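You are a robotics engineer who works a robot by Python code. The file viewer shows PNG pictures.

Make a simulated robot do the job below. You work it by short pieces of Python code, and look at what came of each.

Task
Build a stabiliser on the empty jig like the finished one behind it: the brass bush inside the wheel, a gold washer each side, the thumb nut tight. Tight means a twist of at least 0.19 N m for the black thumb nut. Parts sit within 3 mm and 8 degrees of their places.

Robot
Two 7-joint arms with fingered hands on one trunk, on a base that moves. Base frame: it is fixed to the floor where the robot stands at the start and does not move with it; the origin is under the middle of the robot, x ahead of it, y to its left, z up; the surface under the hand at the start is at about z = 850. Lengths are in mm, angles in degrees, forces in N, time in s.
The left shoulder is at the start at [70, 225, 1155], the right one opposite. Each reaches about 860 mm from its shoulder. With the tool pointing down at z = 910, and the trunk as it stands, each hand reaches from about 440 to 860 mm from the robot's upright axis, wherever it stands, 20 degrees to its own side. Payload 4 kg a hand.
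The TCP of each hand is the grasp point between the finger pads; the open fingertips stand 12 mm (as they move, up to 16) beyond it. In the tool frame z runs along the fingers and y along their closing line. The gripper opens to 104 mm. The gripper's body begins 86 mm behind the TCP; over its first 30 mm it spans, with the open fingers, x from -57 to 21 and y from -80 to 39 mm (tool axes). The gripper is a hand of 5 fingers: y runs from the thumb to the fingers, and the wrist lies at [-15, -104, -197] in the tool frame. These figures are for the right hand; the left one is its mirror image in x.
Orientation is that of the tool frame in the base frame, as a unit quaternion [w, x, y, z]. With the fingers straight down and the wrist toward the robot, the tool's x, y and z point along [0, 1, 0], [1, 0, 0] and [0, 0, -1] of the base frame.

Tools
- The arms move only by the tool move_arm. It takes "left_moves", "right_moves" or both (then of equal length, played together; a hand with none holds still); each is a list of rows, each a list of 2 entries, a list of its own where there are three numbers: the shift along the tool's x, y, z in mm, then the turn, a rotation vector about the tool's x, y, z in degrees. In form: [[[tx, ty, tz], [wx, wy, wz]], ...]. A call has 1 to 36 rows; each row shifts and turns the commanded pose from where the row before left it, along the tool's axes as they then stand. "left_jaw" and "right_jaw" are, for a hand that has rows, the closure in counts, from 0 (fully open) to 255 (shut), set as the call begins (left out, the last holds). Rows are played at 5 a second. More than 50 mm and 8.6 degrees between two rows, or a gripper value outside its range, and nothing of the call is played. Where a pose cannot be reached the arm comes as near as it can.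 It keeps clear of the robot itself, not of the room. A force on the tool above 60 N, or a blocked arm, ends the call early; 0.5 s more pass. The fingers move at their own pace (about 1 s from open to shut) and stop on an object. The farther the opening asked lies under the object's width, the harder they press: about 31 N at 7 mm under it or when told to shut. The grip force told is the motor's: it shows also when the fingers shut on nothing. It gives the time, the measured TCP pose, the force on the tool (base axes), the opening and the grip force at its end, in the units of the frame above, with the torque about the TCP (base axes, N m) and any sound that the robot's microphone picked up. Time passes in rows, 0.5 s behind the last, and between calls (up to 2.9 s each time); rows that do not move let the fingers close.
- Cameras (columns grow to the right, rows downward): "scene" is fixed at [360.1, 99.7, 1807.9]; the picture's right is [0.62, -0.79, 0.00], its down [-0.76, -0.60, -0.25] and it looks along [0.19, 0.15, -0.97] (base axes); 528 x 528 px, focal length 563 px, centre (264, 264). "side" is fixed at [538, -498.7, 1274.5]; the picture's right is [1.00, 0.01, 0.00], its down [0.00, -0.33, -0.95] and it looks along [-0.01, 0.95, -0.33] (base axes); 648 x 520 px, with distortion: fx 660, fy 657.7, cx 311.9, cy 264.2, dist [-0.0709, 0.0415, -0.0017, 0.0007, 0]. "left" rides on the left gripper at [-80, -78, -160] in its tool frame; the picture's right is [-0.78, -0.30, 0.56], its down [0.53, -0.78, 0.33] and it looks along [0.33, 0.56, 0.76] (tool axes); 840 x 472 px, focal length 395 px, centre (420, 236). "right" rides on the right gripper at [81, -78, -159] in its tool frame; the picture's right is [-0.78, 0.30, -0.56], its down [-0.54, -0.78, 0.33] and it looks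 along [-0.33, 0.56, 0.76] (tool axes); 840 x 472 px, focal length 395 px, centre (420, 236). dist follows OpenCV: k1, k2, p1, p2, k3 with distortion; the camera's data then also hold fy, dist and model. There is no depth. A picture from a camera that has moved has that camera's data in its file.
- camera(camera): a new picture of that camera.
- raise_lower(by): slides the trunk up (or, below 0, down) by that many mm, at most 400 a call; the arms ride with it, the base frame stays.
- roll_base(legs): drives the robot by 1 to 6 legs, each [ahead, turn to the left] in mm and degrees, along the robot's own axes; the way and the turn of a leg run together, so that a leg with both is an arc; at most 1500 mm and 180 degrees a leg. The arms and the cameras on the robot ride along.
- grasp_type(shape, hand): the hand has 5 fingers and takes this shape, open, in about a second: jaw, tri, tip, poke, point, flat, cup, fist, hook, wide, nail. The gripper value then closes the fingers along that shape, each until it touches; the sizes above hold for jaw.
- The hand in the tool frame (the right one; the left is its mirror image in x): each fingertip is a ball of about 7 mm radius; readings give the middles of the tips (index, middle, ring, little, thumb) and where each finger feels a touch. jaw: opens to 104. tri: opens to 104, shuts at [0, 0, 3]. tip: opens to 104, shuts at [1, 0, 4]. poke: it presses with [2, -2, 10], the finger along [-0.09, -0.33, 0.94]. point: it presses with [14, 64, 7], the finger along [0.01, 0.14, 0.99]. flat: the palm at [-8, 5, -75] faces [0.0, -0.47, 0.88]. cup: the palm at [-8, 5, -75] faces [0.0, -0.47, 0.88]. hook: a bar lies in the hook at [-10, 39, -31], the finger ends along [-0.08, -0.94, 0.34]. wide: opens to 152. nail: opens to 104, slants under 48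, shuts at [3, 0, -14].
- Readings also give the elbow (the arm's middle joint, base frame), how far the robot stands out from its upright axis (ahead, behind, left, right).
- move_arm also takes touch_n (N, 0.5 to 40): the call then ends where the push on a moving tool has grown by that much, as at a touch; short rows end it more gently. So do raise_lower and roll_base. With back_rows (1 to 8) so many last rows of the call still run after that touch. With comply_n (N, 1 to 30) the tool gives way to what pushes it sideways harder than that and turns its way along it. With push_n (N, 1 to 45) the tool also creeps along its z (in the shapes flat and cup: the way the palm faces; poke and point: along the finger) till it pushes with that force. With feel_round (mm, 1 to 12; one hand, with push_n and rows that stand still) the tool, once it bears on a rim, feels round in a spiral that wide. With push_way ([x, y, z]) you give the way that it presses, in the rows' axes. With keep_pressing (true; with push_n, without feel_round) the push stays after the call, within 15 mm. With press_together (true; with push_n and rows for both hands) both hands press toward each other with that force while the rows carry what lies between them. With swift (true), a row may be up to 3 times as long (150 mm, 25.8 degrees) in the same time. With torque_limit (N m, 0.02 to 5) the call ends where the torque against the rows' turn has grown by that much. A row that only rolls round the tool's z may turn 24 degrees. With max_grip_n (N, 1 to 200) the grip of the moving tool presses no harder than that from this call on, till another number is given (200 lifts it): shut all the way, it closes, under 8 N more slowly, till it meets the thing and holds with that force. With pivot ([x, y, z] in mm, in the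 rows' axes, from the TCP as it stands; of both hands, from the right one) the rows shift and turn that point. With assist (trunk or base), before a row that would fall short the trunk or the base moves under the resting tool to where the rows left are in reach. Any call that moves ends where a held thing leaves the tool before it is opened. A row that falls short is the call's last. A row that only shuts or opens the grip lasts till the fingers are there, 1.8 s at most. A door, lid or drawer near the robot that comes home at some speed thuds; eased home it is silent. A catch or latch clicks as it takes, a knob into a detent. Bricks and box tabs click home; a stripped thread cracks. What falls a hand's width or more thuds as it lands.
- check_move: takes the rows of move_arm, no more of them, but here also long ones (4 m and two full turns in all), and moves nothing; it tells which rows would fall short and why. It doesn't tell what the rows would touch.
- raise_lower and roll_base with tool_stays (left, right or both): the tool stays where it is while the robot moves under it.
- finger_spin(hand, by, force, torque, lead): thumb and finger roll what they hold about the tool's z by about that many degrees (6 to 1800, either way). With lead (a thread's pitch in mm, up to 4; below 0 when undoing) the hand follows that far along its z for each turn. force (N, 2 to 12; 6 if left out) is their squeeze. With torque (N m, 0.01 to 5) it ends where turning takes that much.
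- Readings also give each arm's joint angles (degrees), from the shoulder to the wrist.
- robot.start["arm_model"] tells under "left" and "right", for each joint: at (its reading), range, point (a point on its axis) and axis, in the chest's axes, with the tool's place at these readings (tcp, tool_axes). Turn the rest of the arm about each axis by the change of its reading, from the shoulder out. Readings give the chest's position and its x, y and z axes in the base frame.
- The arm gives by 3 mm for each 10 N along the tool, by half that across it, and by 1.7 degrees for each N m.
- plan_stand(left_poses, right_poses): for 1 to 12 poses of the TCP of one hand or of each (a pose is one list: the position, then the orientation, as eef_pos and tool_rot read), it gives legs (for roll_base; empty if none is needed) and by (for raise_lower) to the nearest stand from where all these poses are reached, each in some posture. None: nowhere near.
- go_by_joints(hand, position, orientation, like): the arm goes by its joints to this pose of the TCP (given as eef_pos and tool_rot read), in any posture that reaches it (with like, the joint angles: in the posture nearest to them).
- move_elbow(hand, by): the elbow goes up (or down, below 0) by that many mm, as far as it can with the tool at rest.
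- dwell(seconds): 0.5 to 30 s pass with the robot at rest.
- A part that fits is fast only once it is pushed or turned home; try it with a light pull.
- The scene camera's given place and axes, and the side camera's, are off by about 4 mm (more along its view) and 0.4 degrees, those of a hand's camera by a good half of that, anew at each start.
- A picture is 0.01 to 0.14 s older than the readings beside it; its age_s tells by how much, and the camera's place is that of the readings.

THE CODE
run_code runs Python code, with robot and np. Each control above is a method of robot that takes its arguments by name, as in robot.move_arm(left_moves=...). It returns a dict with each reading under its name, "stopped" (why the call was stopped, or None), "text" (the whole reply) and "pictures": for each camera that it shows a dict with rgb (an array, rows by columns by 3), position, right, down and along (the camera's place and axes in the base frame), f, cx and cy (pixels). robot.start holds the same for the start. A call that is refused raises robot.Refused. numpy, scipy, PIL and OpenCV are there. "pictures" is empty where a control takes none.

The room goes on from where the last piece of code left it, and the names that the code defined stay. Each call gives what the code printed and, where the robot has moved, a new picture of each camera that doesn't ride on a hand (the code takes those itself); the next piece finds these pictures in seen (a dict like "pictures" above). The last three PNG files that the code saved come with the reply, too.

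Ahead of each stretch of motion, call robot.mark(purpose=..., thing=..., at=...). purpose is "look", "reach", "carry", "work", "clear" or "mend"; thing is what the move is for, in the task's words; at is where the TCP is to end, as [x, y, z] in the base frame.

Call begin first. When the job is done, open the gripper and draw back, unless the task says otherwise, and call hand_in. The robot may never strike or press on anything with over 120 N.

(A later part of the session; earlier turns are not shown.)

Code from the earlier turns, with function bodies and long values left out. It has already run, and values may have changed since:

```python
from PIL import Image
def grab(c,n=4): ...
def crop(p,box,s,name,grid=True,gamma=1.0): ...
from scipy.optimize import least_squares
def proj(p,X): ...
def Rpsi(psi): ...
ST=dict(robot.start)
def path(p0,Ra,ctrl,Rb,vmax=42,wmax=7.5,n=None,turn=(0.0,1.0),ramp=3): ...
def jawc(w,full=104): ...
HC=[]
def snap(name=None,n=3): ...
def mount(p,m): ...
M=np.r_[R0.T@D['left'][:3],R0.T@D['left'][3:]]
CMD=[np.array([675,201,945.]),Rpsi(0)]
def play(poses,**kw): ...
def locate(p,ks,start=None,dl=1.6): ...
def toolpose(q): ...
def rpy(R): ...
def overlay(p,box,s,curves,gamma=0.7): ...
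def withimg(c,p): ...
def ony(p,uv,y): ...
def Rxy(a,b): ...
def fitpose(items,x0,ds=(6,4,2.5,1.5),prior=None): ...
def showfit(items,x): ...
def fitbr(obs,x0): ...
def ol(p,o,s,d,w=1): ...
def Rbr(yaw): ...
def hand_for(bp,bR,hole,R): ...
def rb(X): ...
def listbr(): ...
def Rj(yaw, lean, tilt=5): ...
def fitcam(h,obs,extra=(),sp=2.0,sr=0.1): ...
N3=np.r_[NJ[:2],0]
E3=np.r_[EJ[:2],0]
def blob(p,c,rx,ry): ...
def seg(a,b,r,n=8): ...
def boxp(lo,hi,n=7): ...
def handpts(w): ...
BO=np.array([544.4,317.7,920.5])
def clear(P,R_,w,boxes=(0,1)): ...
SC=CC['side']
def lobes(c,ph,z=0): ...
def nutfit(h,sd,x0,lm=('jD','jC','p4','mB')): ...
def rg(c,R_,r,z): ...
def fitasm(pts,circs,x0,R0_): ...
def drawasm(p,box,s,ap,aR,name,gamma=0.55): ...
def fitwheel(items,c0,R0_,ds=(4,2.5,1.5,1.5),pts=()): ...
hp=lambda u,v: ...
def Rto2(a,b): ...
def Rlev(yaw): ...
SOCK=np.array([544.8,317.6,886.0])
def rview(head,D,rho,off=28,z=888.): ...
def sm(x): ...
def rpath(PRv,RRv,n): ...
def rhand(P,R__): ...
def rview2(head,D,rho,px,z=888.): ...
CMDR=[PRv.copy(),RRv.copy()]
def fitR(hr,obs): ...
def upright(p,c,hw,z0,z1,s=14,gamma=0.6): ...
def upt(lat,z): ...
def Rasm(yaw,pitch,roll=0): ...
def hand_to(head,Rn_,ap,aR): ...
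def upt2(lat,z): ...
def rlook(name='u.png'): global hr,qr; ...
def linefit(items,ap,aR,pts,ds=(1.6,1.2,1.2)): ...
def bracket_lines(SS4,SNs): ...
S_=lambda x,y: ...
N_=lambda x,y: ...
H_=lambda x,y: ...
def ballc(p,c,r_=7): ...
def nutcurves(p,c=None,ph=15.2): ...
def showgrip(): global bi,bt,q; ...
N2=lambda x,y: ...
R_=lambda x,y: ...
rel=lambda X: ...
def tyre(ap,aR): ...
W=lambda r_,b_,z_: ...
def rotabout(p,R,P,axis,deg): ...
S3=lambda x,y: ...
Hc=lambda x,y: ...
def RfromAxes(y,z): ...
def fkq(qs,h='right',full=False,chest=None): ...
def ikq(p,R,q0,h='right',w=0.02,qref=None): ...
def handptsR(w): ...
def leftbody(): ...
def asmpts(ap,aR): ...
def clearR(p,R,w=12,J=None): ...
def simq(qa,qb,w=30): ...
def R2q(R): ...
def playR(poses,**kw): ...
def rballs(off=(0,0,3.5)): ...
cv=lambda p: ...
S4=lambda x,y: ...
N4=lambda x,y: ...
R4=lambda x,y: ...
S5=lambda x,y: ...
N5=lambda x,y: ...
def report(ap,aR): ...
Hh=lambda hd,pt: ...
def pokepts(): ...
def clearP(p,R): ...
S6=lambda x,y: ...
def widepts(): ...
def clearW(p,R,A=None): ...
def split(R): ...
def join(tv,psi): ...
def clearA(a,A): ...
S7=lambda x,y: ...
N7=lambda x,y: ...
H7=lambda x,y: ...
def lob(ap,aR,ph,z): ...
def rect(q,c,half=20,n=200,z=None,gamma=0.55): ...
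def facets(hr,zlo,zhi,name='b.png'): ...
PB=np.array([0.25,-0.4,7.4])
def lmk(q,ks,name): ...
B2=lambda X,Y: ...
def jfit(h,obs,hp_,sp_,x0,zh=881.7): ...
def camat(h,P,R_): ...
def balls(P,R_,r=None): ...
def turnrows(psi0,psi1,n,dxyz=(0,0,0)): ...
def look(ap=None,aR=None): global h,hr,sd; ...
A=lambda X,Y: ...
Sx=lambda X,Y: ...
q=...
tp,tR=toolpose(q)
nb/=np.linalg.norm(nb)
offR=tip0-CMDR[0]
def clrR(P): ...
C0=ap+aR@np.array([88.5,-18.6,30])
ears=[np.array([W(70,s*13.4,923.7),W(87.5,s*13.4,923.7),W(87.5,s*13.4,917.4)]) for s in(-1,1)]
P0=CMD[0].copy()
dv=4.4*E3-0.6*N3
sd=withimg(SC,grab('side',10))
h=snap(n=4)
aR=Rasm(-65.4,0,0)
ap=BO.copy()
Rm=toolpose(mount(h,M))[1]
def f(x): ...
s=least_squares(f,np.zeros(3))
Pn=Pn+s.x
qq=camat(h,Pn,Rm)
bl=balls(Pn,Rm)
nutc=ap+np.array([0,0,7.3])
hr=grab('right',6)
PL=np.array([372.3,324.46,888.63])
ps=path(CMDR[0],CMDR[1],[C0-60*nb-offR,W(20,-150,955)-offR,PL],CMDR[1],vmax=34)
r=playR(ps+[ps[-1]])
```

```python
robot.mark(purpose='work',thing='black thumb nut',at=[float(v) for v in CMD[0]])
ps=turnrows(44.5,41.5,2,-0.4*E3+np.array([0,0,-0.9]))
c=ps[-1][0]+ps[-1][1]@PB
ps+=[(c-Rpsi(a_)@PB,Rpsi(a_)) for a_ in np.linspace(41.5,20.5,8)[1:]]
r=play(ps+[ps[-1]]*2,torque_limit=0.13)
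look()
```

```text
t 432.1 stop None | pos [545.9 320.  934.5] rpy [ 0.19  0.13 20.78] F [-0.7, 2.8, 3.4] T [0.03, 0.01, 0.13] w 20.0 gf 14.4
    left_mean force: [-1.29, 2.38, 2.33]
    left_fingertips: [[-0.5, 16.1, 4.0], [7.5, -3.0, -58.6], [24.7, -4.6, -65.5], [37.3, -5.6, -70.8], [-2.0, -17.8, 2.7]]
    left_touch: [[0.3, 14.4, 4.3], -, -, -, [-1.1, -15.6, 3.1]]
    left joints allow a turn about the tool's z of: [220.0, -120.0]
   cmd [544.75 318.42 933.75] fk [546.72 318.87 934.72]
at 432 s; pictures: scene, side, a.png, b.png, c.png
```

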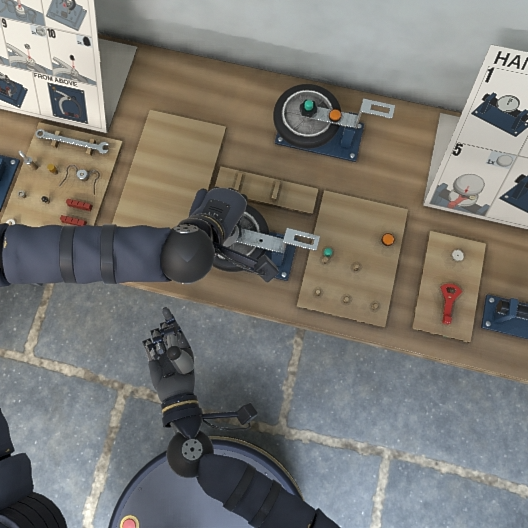

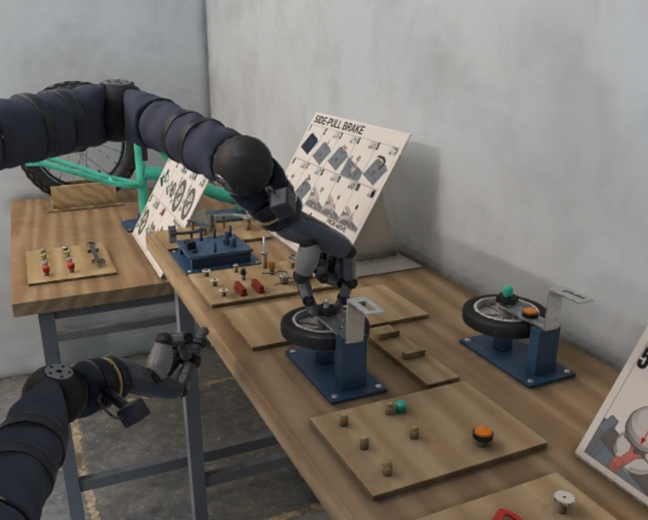

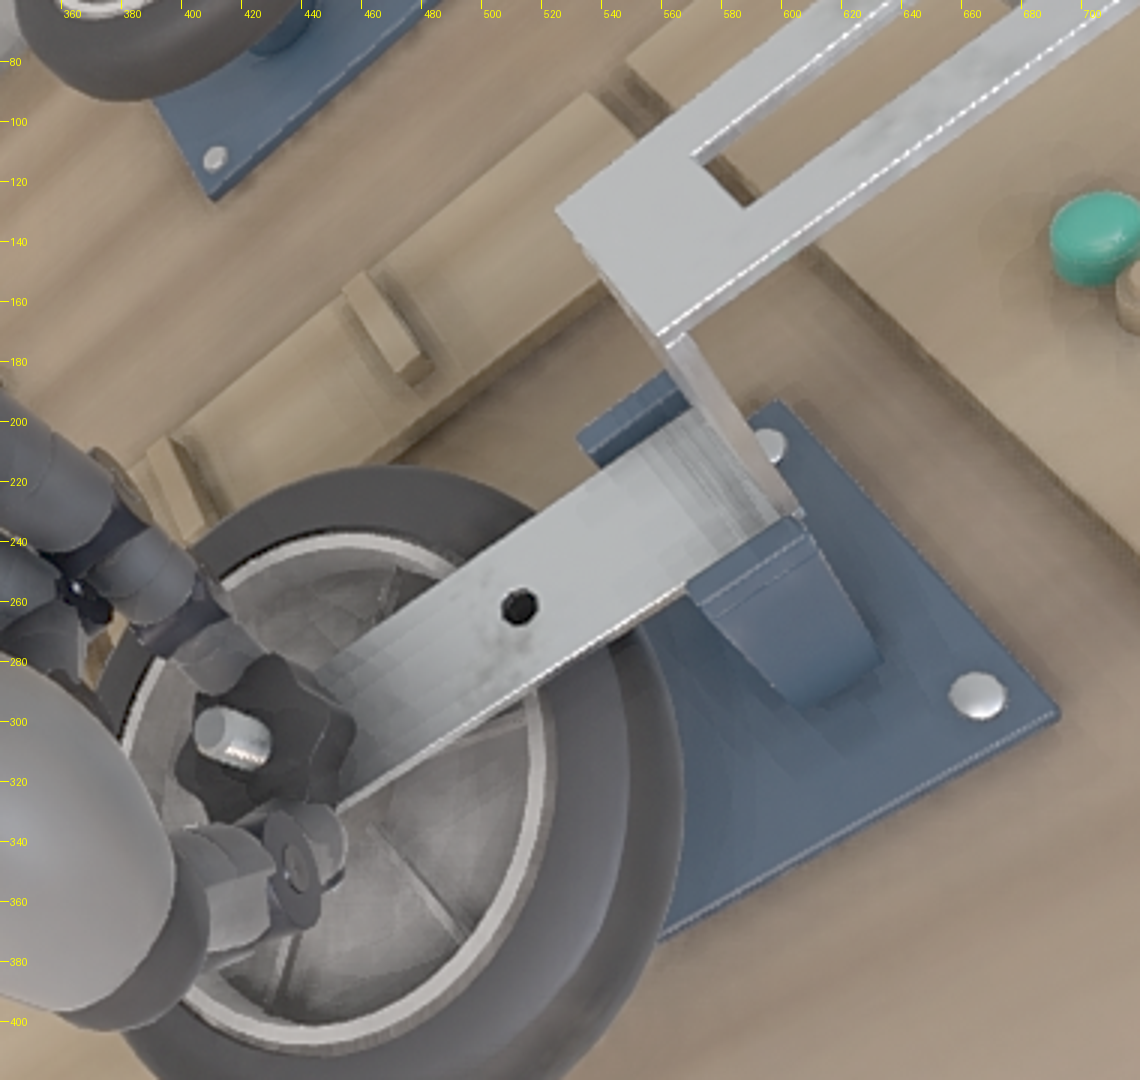

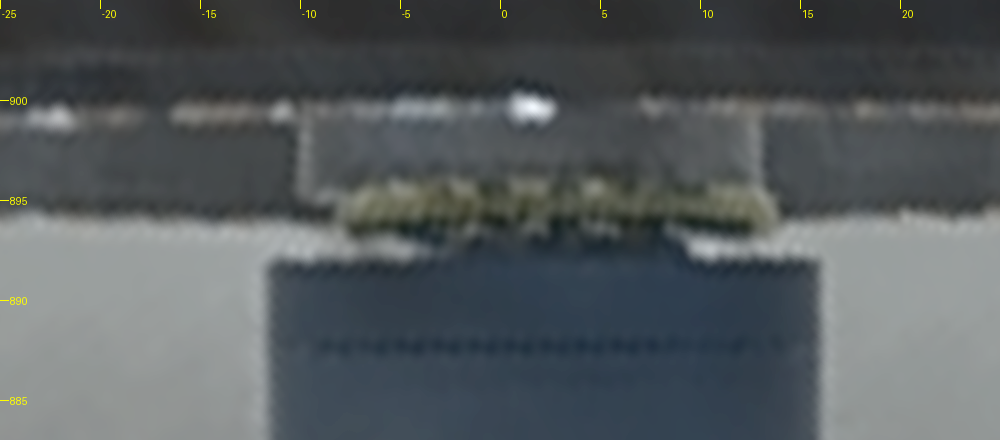

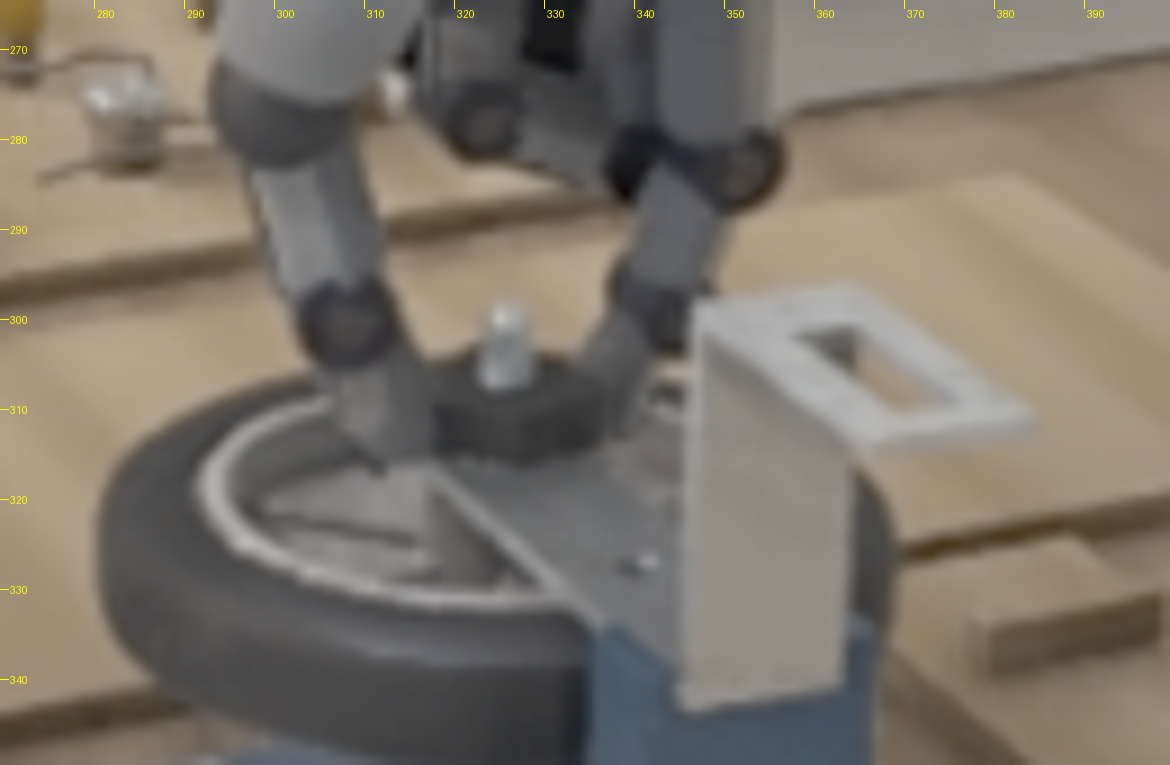

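```python
def ft(n=25):
    F=[];T=[]
    for i in range(n):
        r=robot.camera(camera='side'); F.append(r['left_force']); T.append(r['left_ft_torque'])
    F,T=np.array(F),np.array(T); print('t',r['t'],'F',np.round(F.mean(0),2),'r,b',np.round([F.mean(0)@E3,F.mean(0)@N3],2),'T',[round(float(v),3) for v in T.mean(0)],'sd',[round(float(v),3) for v in T.std(0)],'w',r['left_grip_width'],r['left_grip_force']); return F.mean(0),T.mean(0)
ft()
```

```text
Traceback (most recent call last):
  File "code251", line 6, in <module>
    ft()
    ~~^^
  File "code251", line 4, in ft
    r=robot.camera(camera='side'); F.append(r['left_force']); T.append(r['left_ft_torque'])
                                            ~^^^^^^^^^^^^^^
KeyError: 'left_force'
at 432 s; pictures: none, as the robot has not moved
```

```python
ps=turnrows(20.5,18.5,2,-0.5*E3-0.3*N3+np.array([0,0,-0.7]))
c=ps[-1][0]+ps[-1][1]@PB
ps+=[(c-Rpsi(a_)@PB,Rpsi(a_)) for a_ in np.linspace(18.5,2.5,9)[1:]]
r=play(ps+[ps[-1]]*2,torque_limit=0.14)
look()
```

```text
t 434.6 stop None | pos [545.5 319.9 934.1] rpy [-0.32  0.01  2.92] F [-0.3, 0.8, 3.4] T [0.01, -0.07, 0.16] w 20.8 gf 13.6
    left_mean force: [0.65, 1.46, 2.68]
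    left_fingertips: [[-0.5, 16.1, 4.0], [7.5, -3.0, -58.6], [24.7, -4.6, -65.5], [37.3, -5.6, -70.8], [0.0, -18.3, 2.3]]
    left_touch: [[0.1, 15.6, 5.0], -, -, -, [0.0, -16.0, 1.7]]
    left joints allow a turn about the tool's z of: [200.0, -130.0]
   cmd [544.21 318.61 933.05] fk [547.02 318.36 933.72]
at 435 s; pictures: scene, side, a.png, b.png, c.png
```

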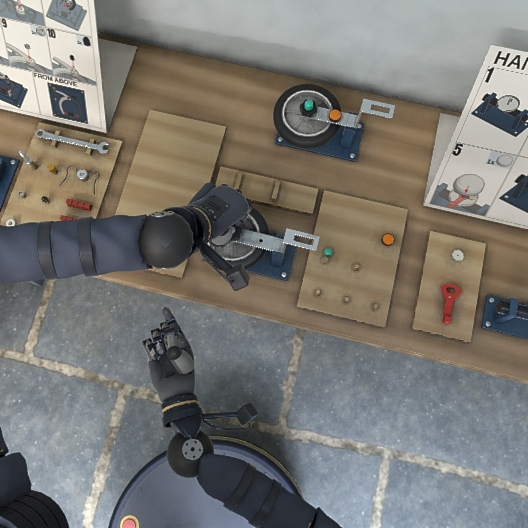

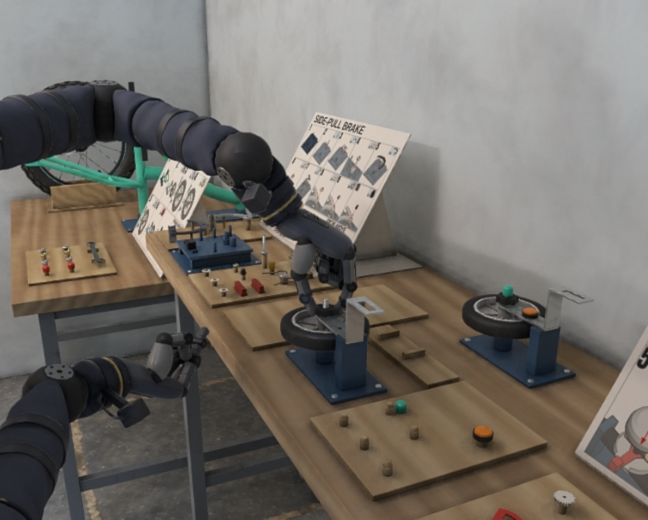

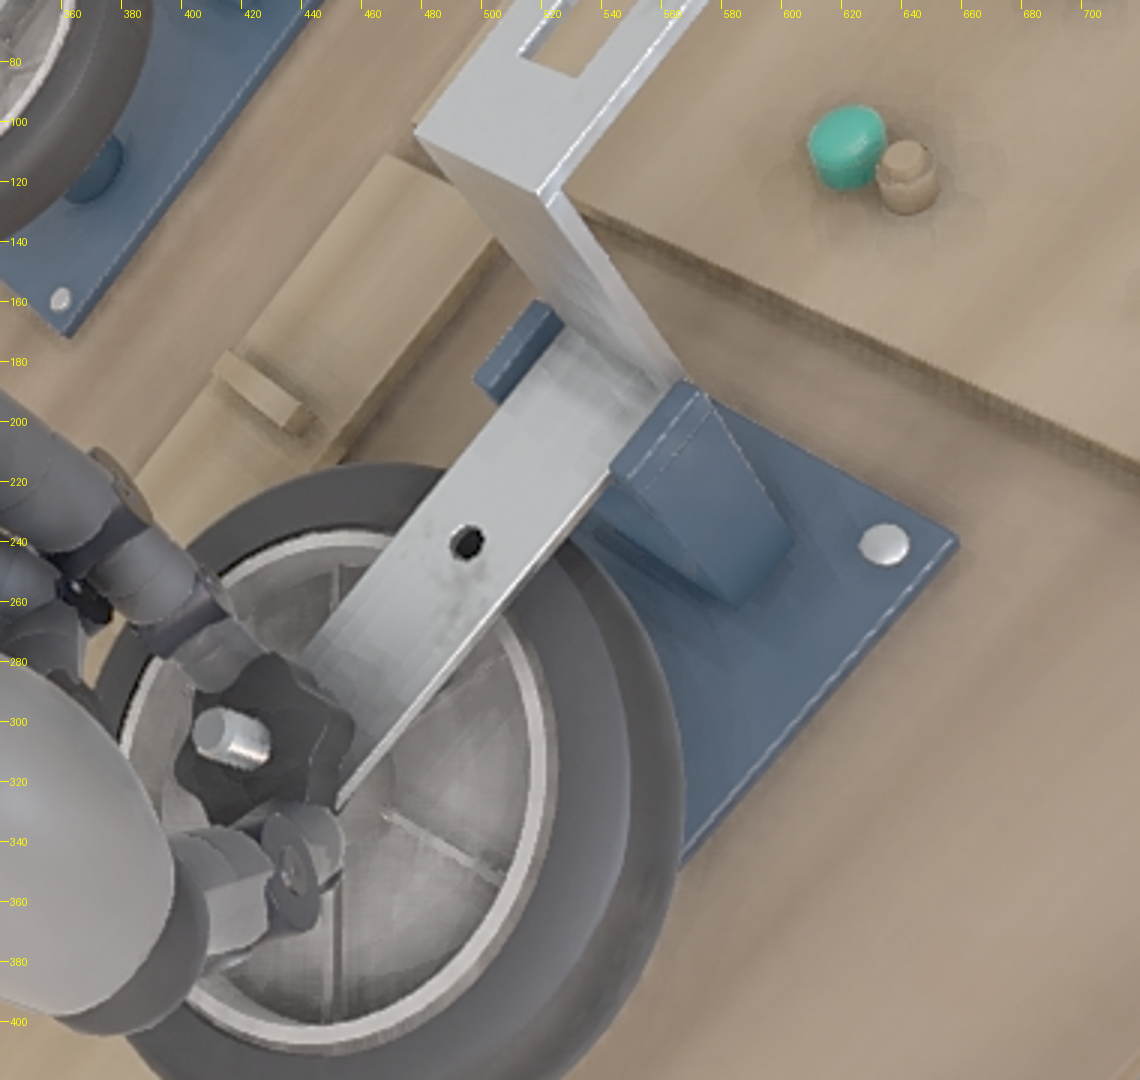

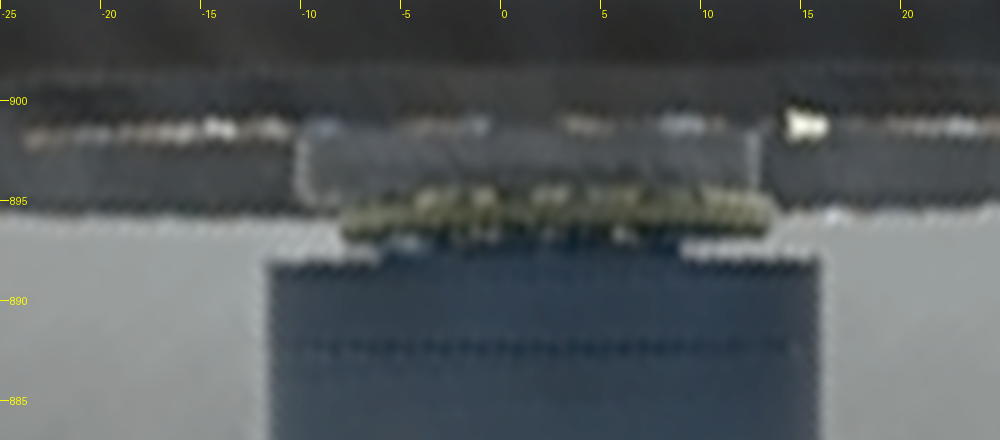

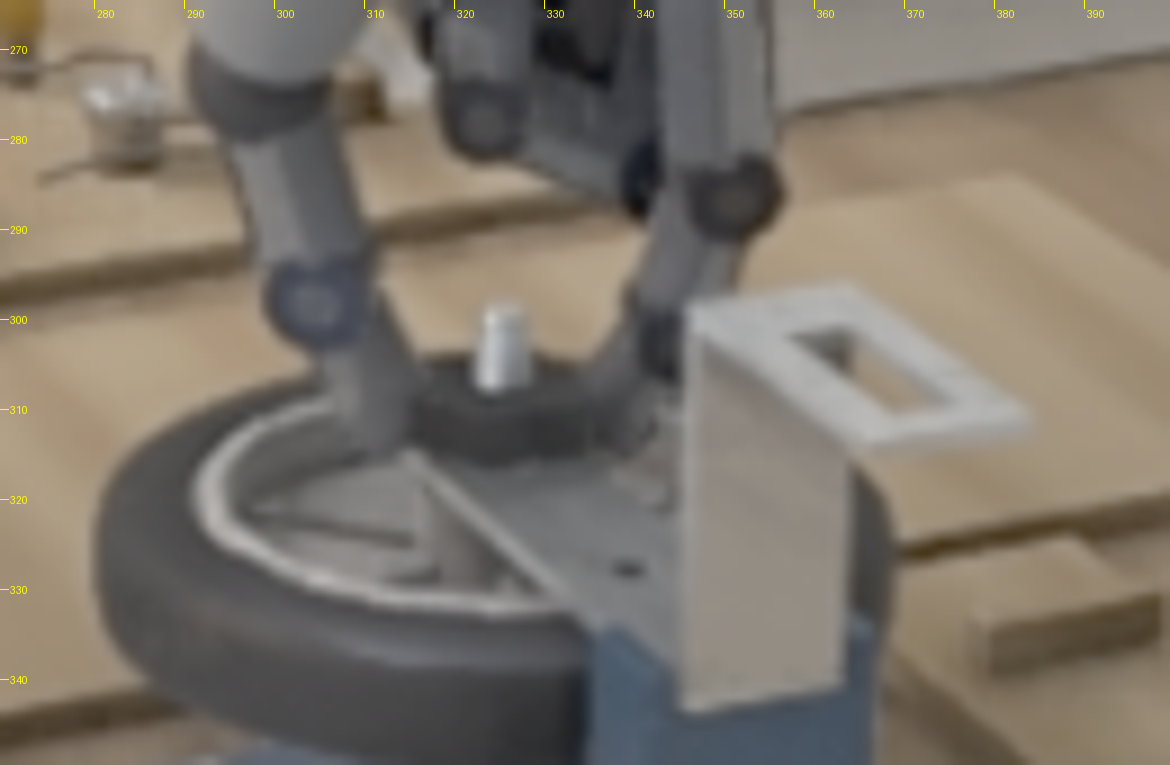

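```python
ps=turnrows(2.5,-17.5,8,(0.1,0.2,0))
r=play(ps+[ps[-1]]*2,torque_limit=0.14)
look()
```

```text
t 437.1 stop None | pos [545.5 319.5 934.2] rpy [ -0.07  -0.09 -17.5 ] F [-2.1, 1.9, 2.7] T [-0.03, 0.02, 0.04] w 21.2 gf 13.9
    left_mean force: [-1.59, 1.37, 3.62]
    left_fingertips: [[-0.5, 16.1, 4.0], [7.5, -3.0, -58.6], [24.7, -4.6, -65.5], [37.3, -5.6, -70.8], [0.0, -18.3, 2.3]]
    left joints allow a turn about the tool's z of: [180.0, -150.0]
   cmd [544.21 318.69 933.05] fk [546.83 318.88 933.83]
at 437 s; pictures: scene, side, a.png, b.png, c.png
```

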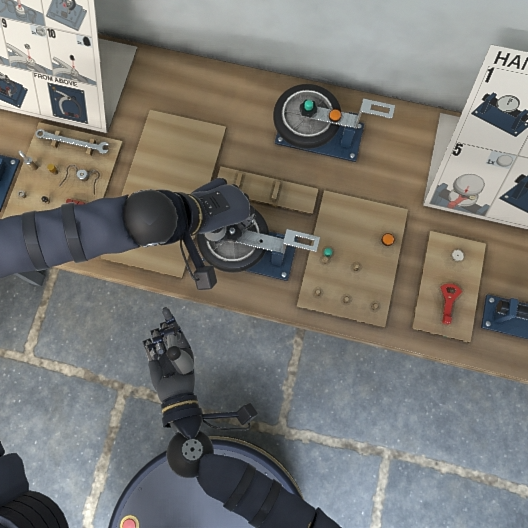

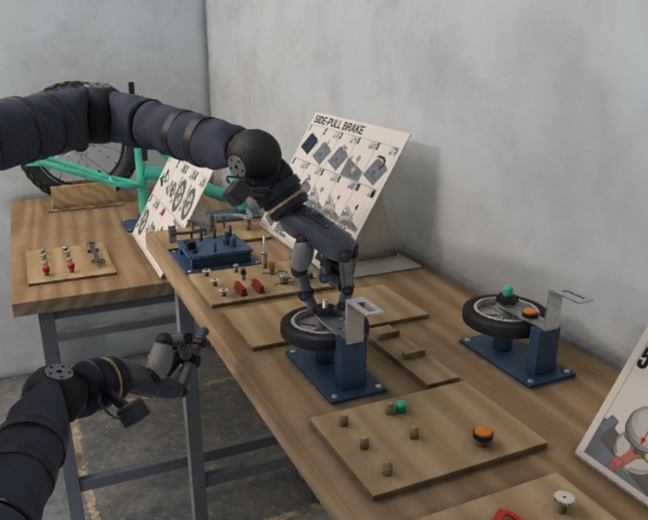

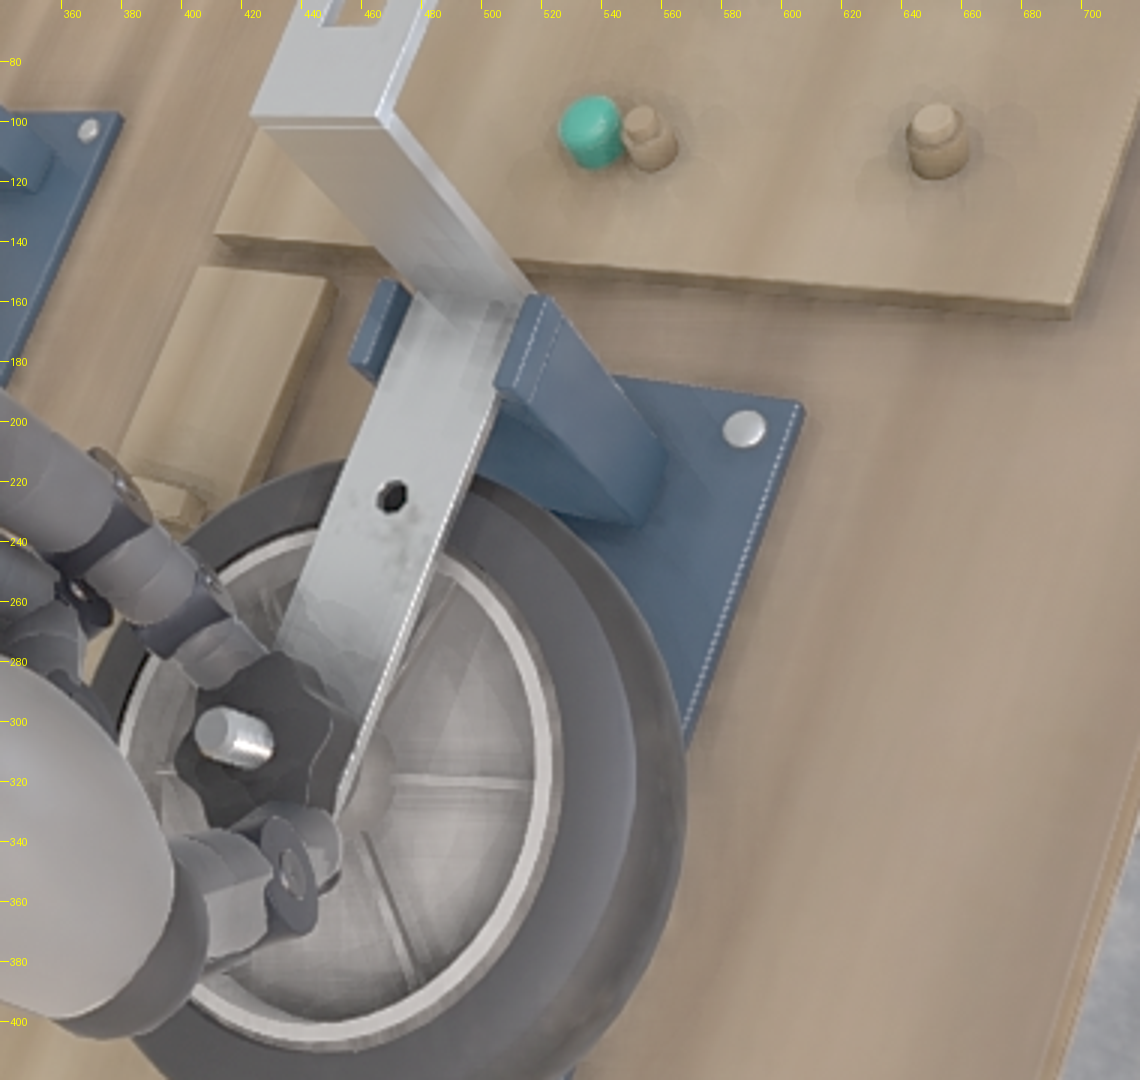

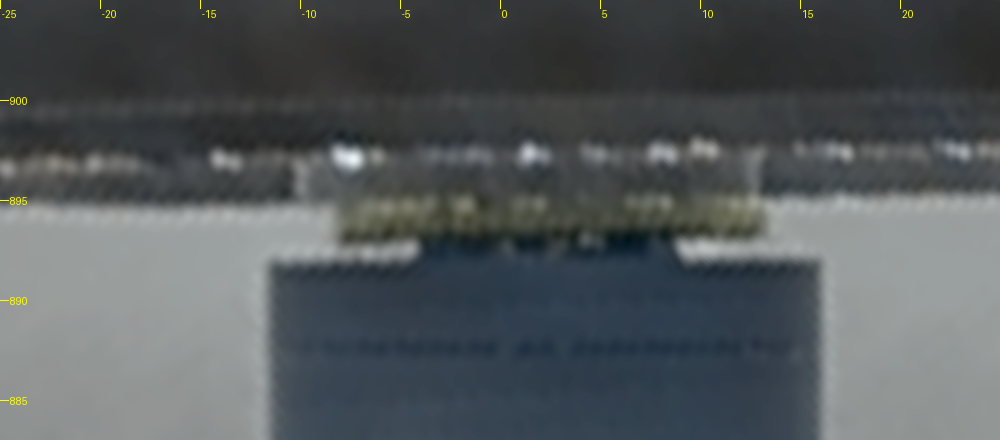

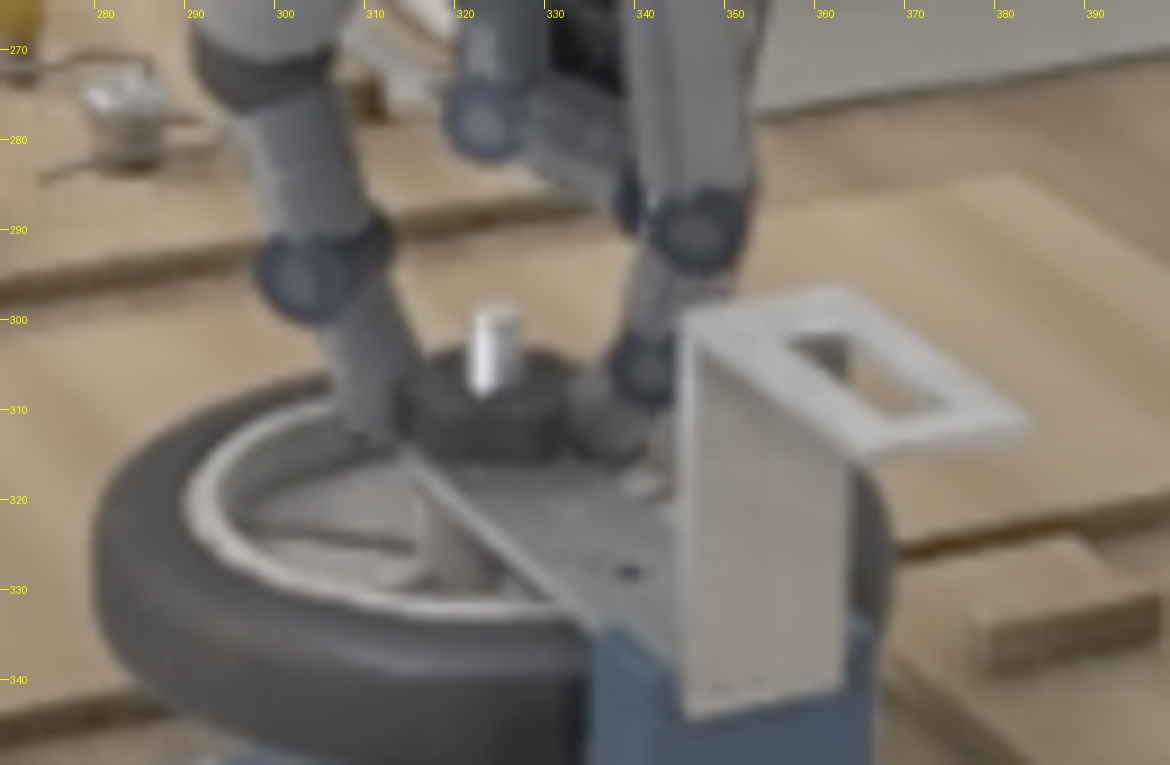

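```python
print(ST['text'])
hr=grab('right',24)
upright(hr,SOCK+np.array([1.5,-1.7,0]),16,888,899,s=44,gamma=0.5)[0].save('b.png')
S=Image.new('RGB',(1500,1000))
for j,hh in enumerate([HC[-1],HC[-2],HC[-3],HC[-4],HC[-5],HC[-8]]):
    S.paste(crop(hh,(400,280,450,330),10,'t.png',grid=False,gamma=0.8),((j%3)*500,(j//3)*500))
S.save('a.png')
```

```text
t: 437.1
left_eef_pos: [545.5, 319.5, 934.2]
left_tool_rot: [0.001, 0.806, 0.591, 0.0]
left_force: [-2.1, 1.9, 2.7]
left_mean force: [-1.59, 1.37, 3.62]
left_ft_torque: [-0.03, 0.02, 0.04]
left_grip_width: 21.2
left_grip_force: 13.9
left_shape: tip
left_fingertips: [[-0.5, 16.1, 4.0], [7.5, -3.0, -58.6], [24.7, -4.6, -65.5], [37.3, -5.6, -70.8], [0.0, -18.3, 2.3]]
left_joint angles: [100.9, 71.3, -107.1, 108.5, 75.7, -48.1, 26.0]
left_elbow: [194.5, 531.4, 1172.7]
right_eef_pos: [374.8, 325.6, 893.0]
right_tool_rot: [0.815, -0.495, 0.142, -0.267]
right_force: [0.4, 0.6, -0.1]
right_mean force: [0.21, 0.36, -0.41]
right_ft_torque: [0.0, 0.01, -0.01]
right_grip_width: 0.0
right_grip_force: 0.0
right_shape: poke
right_fingertips: [[1.9, -0.3, 3.2], [-9.2, -3.8, -47.9], [-24.9, -6.9, -55.5], [-36.8, -9.3, -62.0], [5.9, -4.3, -41.1]]
right_joint angles: [34.9, -8.0, -92.7, 88.4, -37.3, -43.3, -107.1]
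right_elbow: [255.8, -157.9, 887.5]
left joints allow a turn about the tool's z of: [180.0, -150.0]
trunk travel left (down, up): [-653.0, 287.0]
robot x, y, heading: [-1.7, 1.5, -0.0]
stands out: [593.0, 270.0, 603.0, 308.0]
chest position: [0.2, 0.3, 1153.2]
chest axes: [[1.0, 0.0001, 0.0005], [-0.0001, 1.0, -0.0004], [-0.0005, 0.0004, 1.0]]
at 437 s; pictures: b.png, t.png, a.png
```

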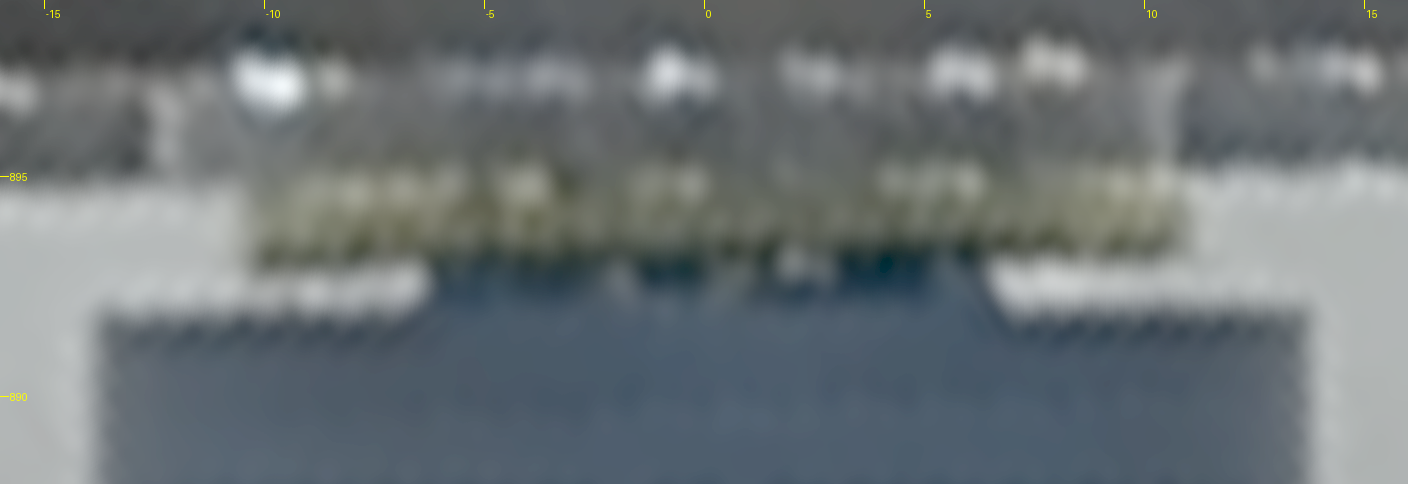

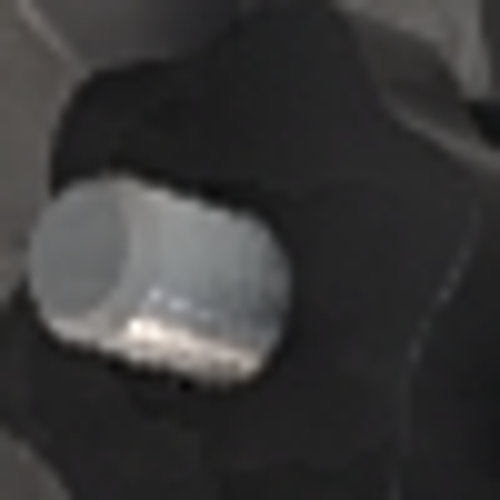

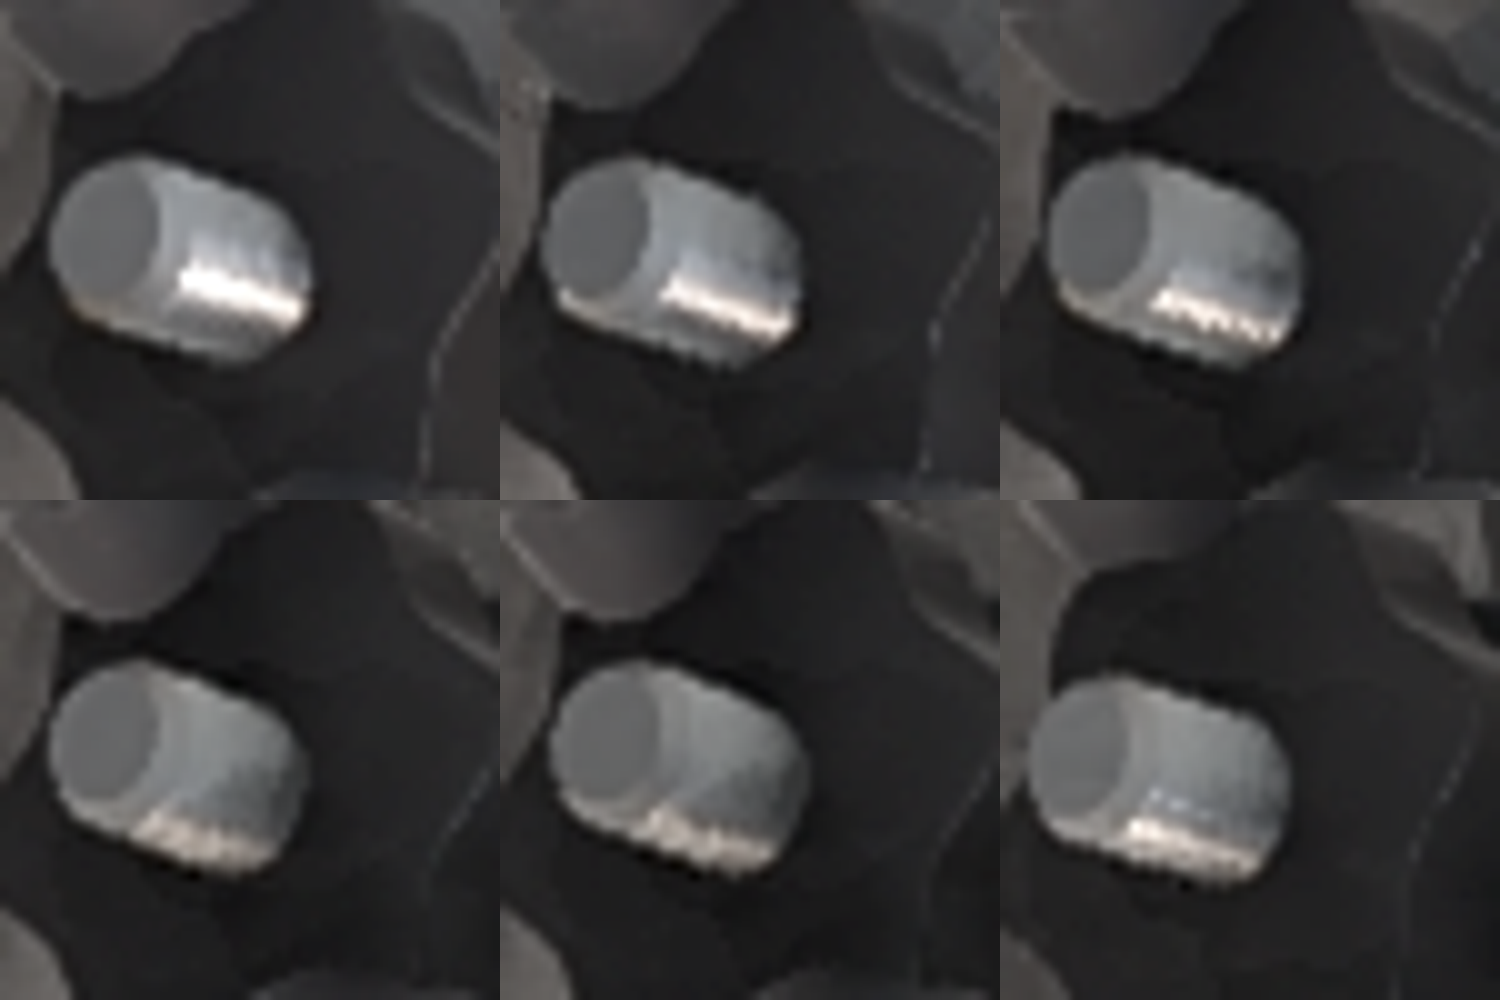

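```python
for i in range(3):
    r=robot.dwell(seconds=0.5); print(r['t'],r['left_ft_torque'],r['left_force'],r['left_mean force'],r['left_grip_width'],r['left_grip_force'],r.get('left_touch'))
ST=r
```

```text
437.9 [0.03, 0.0, 0.04] [-1.3, 1.5, 0.5] [-1.22, 1.49, 2.05] 21.2 13.5 None
438.6 [0.0, 0.0, 0.03] [-0.3, 1.4, -0.5] [-0.46, 1.38, 0.76] 20.8 13.3 None
439.2 [0.02, -0.05, 0.02] [0.4, 1.0, 0.0] [-0.49, 1.46, 0.95] 20.8 14.1 None
at 439 s; pictures: scene, side
```

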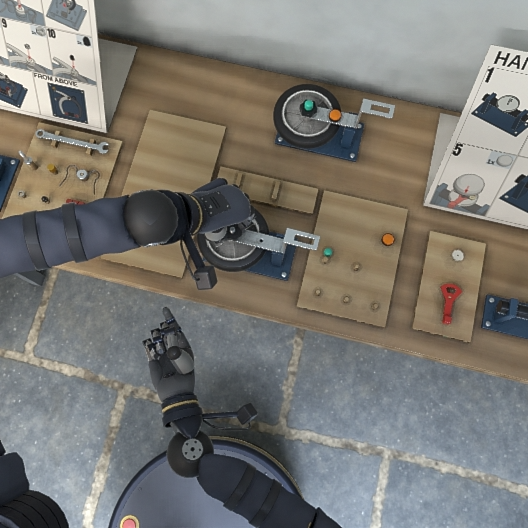

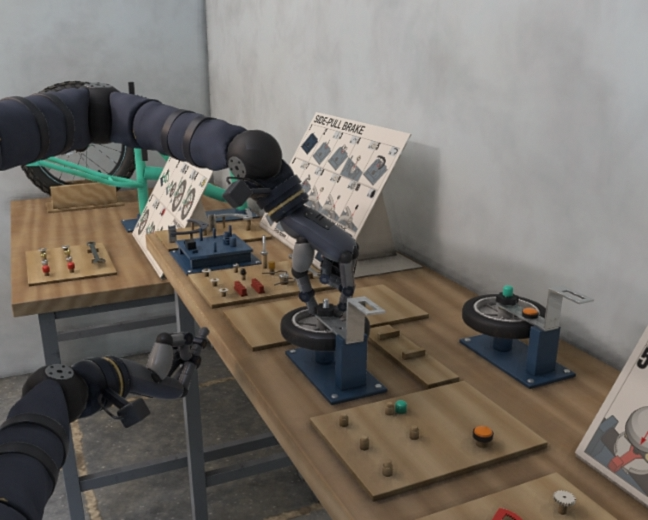

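```python
HR=[('m17',hr)]
r=play([(CMD[0]+np.array([0,0,0.4]),CMD[1])]*3,left_jaw=jawc(40))
h=snap(n=4); hA=h
crop(h,(375,255,475,375),8,'a.png',gamma=0.4)
hr=grab('right',12); HR.append(('open',hr)); upright(hr,SOCK+np.array([1.5,-1.7,0]),16,888,899,s=44,gamma=0.5)[0].save('b.png')
```

```text
t 443.6 stop None | pos [547.8 317.9 931.6] rpy [ -0.07  -0.09 -17.5 ] F [-0.2, 0.3, -0.1] T [0.02, 0.03, 0.0] w 41.7 gf 0.0
    left_mean force: [0.07, 0.28, -0.17]
    left_fingertips: [[0.2, 27.2, 4.2], [7.9, -3.9, -46.7], [25.0, -8.1, -55.8], [36.3, -8.3, -62.4], [0.0, -26.8, 2.1]]
    left joints allow a turn about the tool's z of: [180.0, -150.0]
   cmd [544.21 318.69 933.45] fk [547.15 317.87 931.55]
at 444 s; pictures: scene, side, a.png, b.png
```

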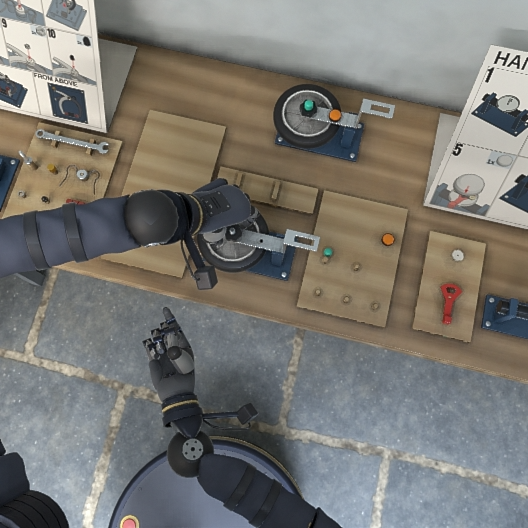

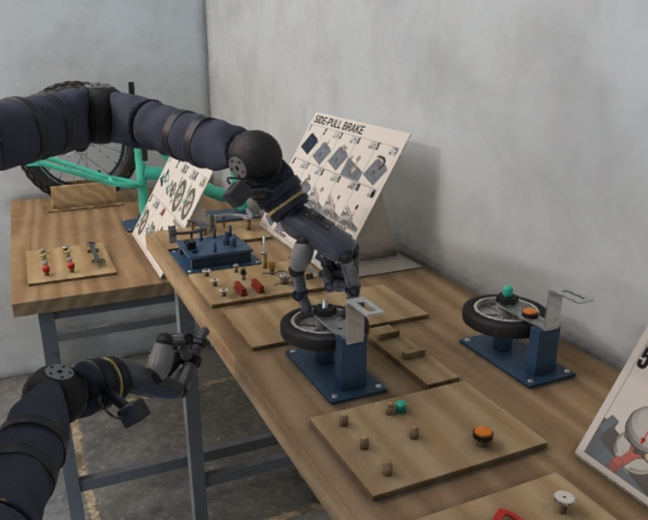

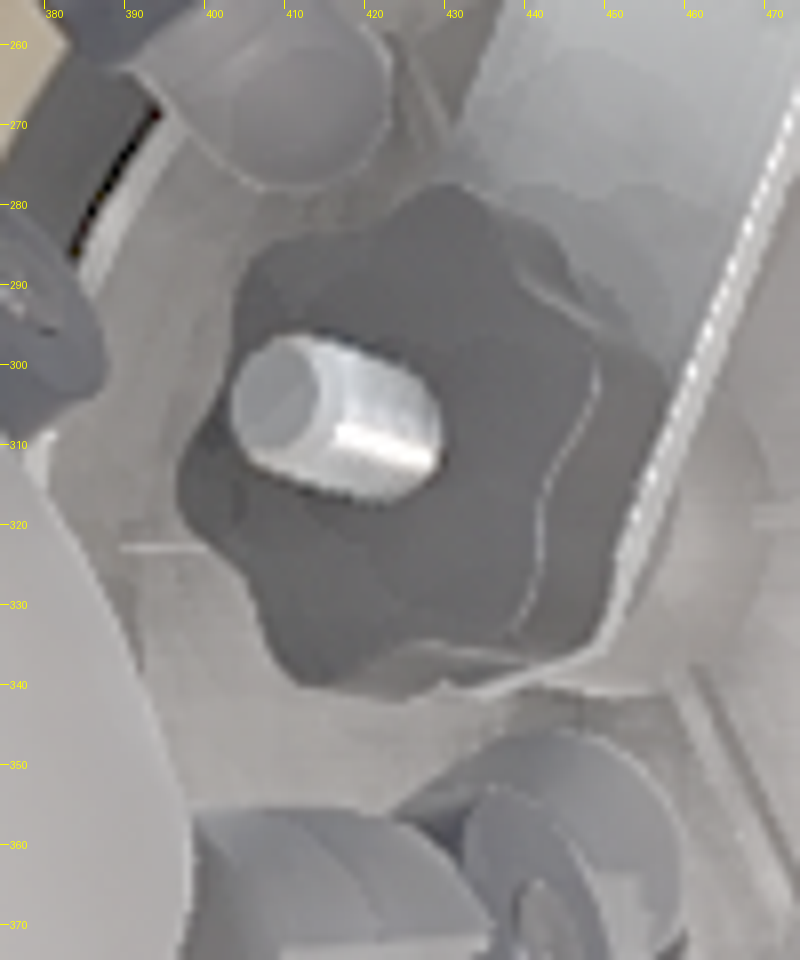

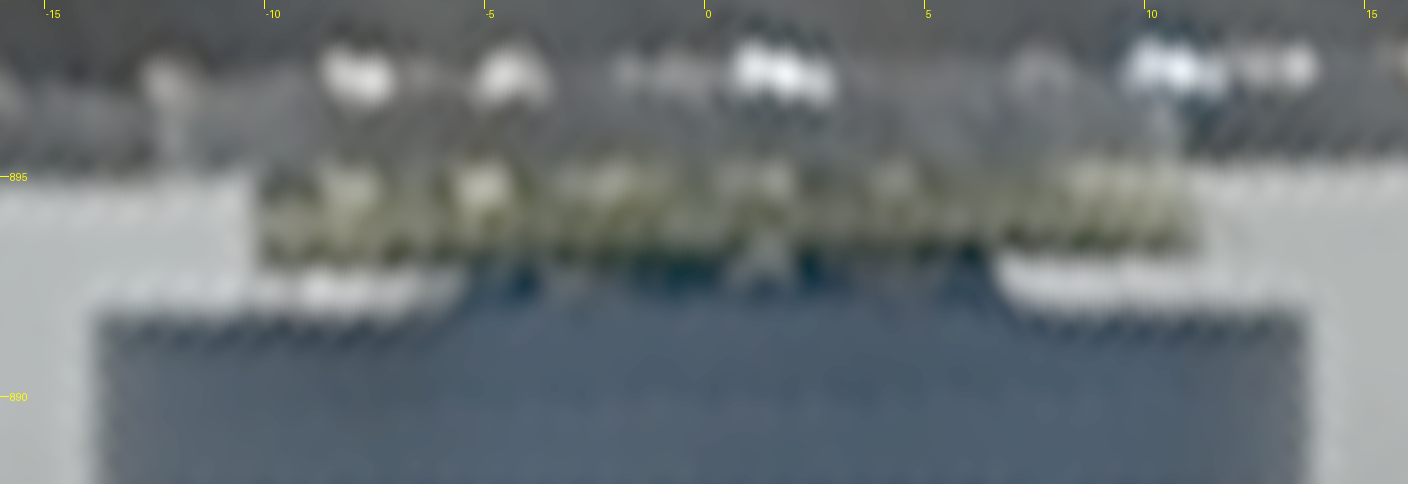

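```python
def nutfit(h,ph0,P0,show_=True):
    # fit tool position (xy, weak z) and the lobe phase from the nut's top outline and the bolt top
    Rm=toolpose(mount(h,M))[1]
    g=np.asarray(h['rgb'],float).mean(2)
    return Rm
q=locate(h,['jD','p1','p3','p4'],dl=1.5)
BX=lmk(q,['jD','p1','p3','p4','mD','cap'],'b.png')
tp,tR=toolpose(q); print(tp,rpy(tR))
ap=BO.copy(); aR=Rasm(0,0,0)
ims=[overlay(q,(385,265,470,350),6,[(lob(ap,aR,ph,11.4),'cyan'),(rg(ap,aR,3.4,22.1),'red')],gamma=0.4) for ph in (-4,1,6)]
S=Image.new('RGB',(510*3,510))
for i,im in enumerate(ims): S.paste(im,(i*510,0))
S.save('a.png')
```

```text
jD [-1.47 -0.2 ] 0.06;   p1 [-1.28 -0.61] 0.12;   p3 [-1.01 -0.48] 0.18;   p4 [-0.94 -0.24] 0.12;
  d [ 1.73  0.06 -0.82  0.01 -0.01 -0.02] res 0.29889370069338383 tcp [546.53 319.04 931.23] cmd [544.21 318.69 933.45]
[546.59 318.81 931.19] [ -0.03  -0.   -17.59]
at 444 s; pictures: b.png, a.png
```

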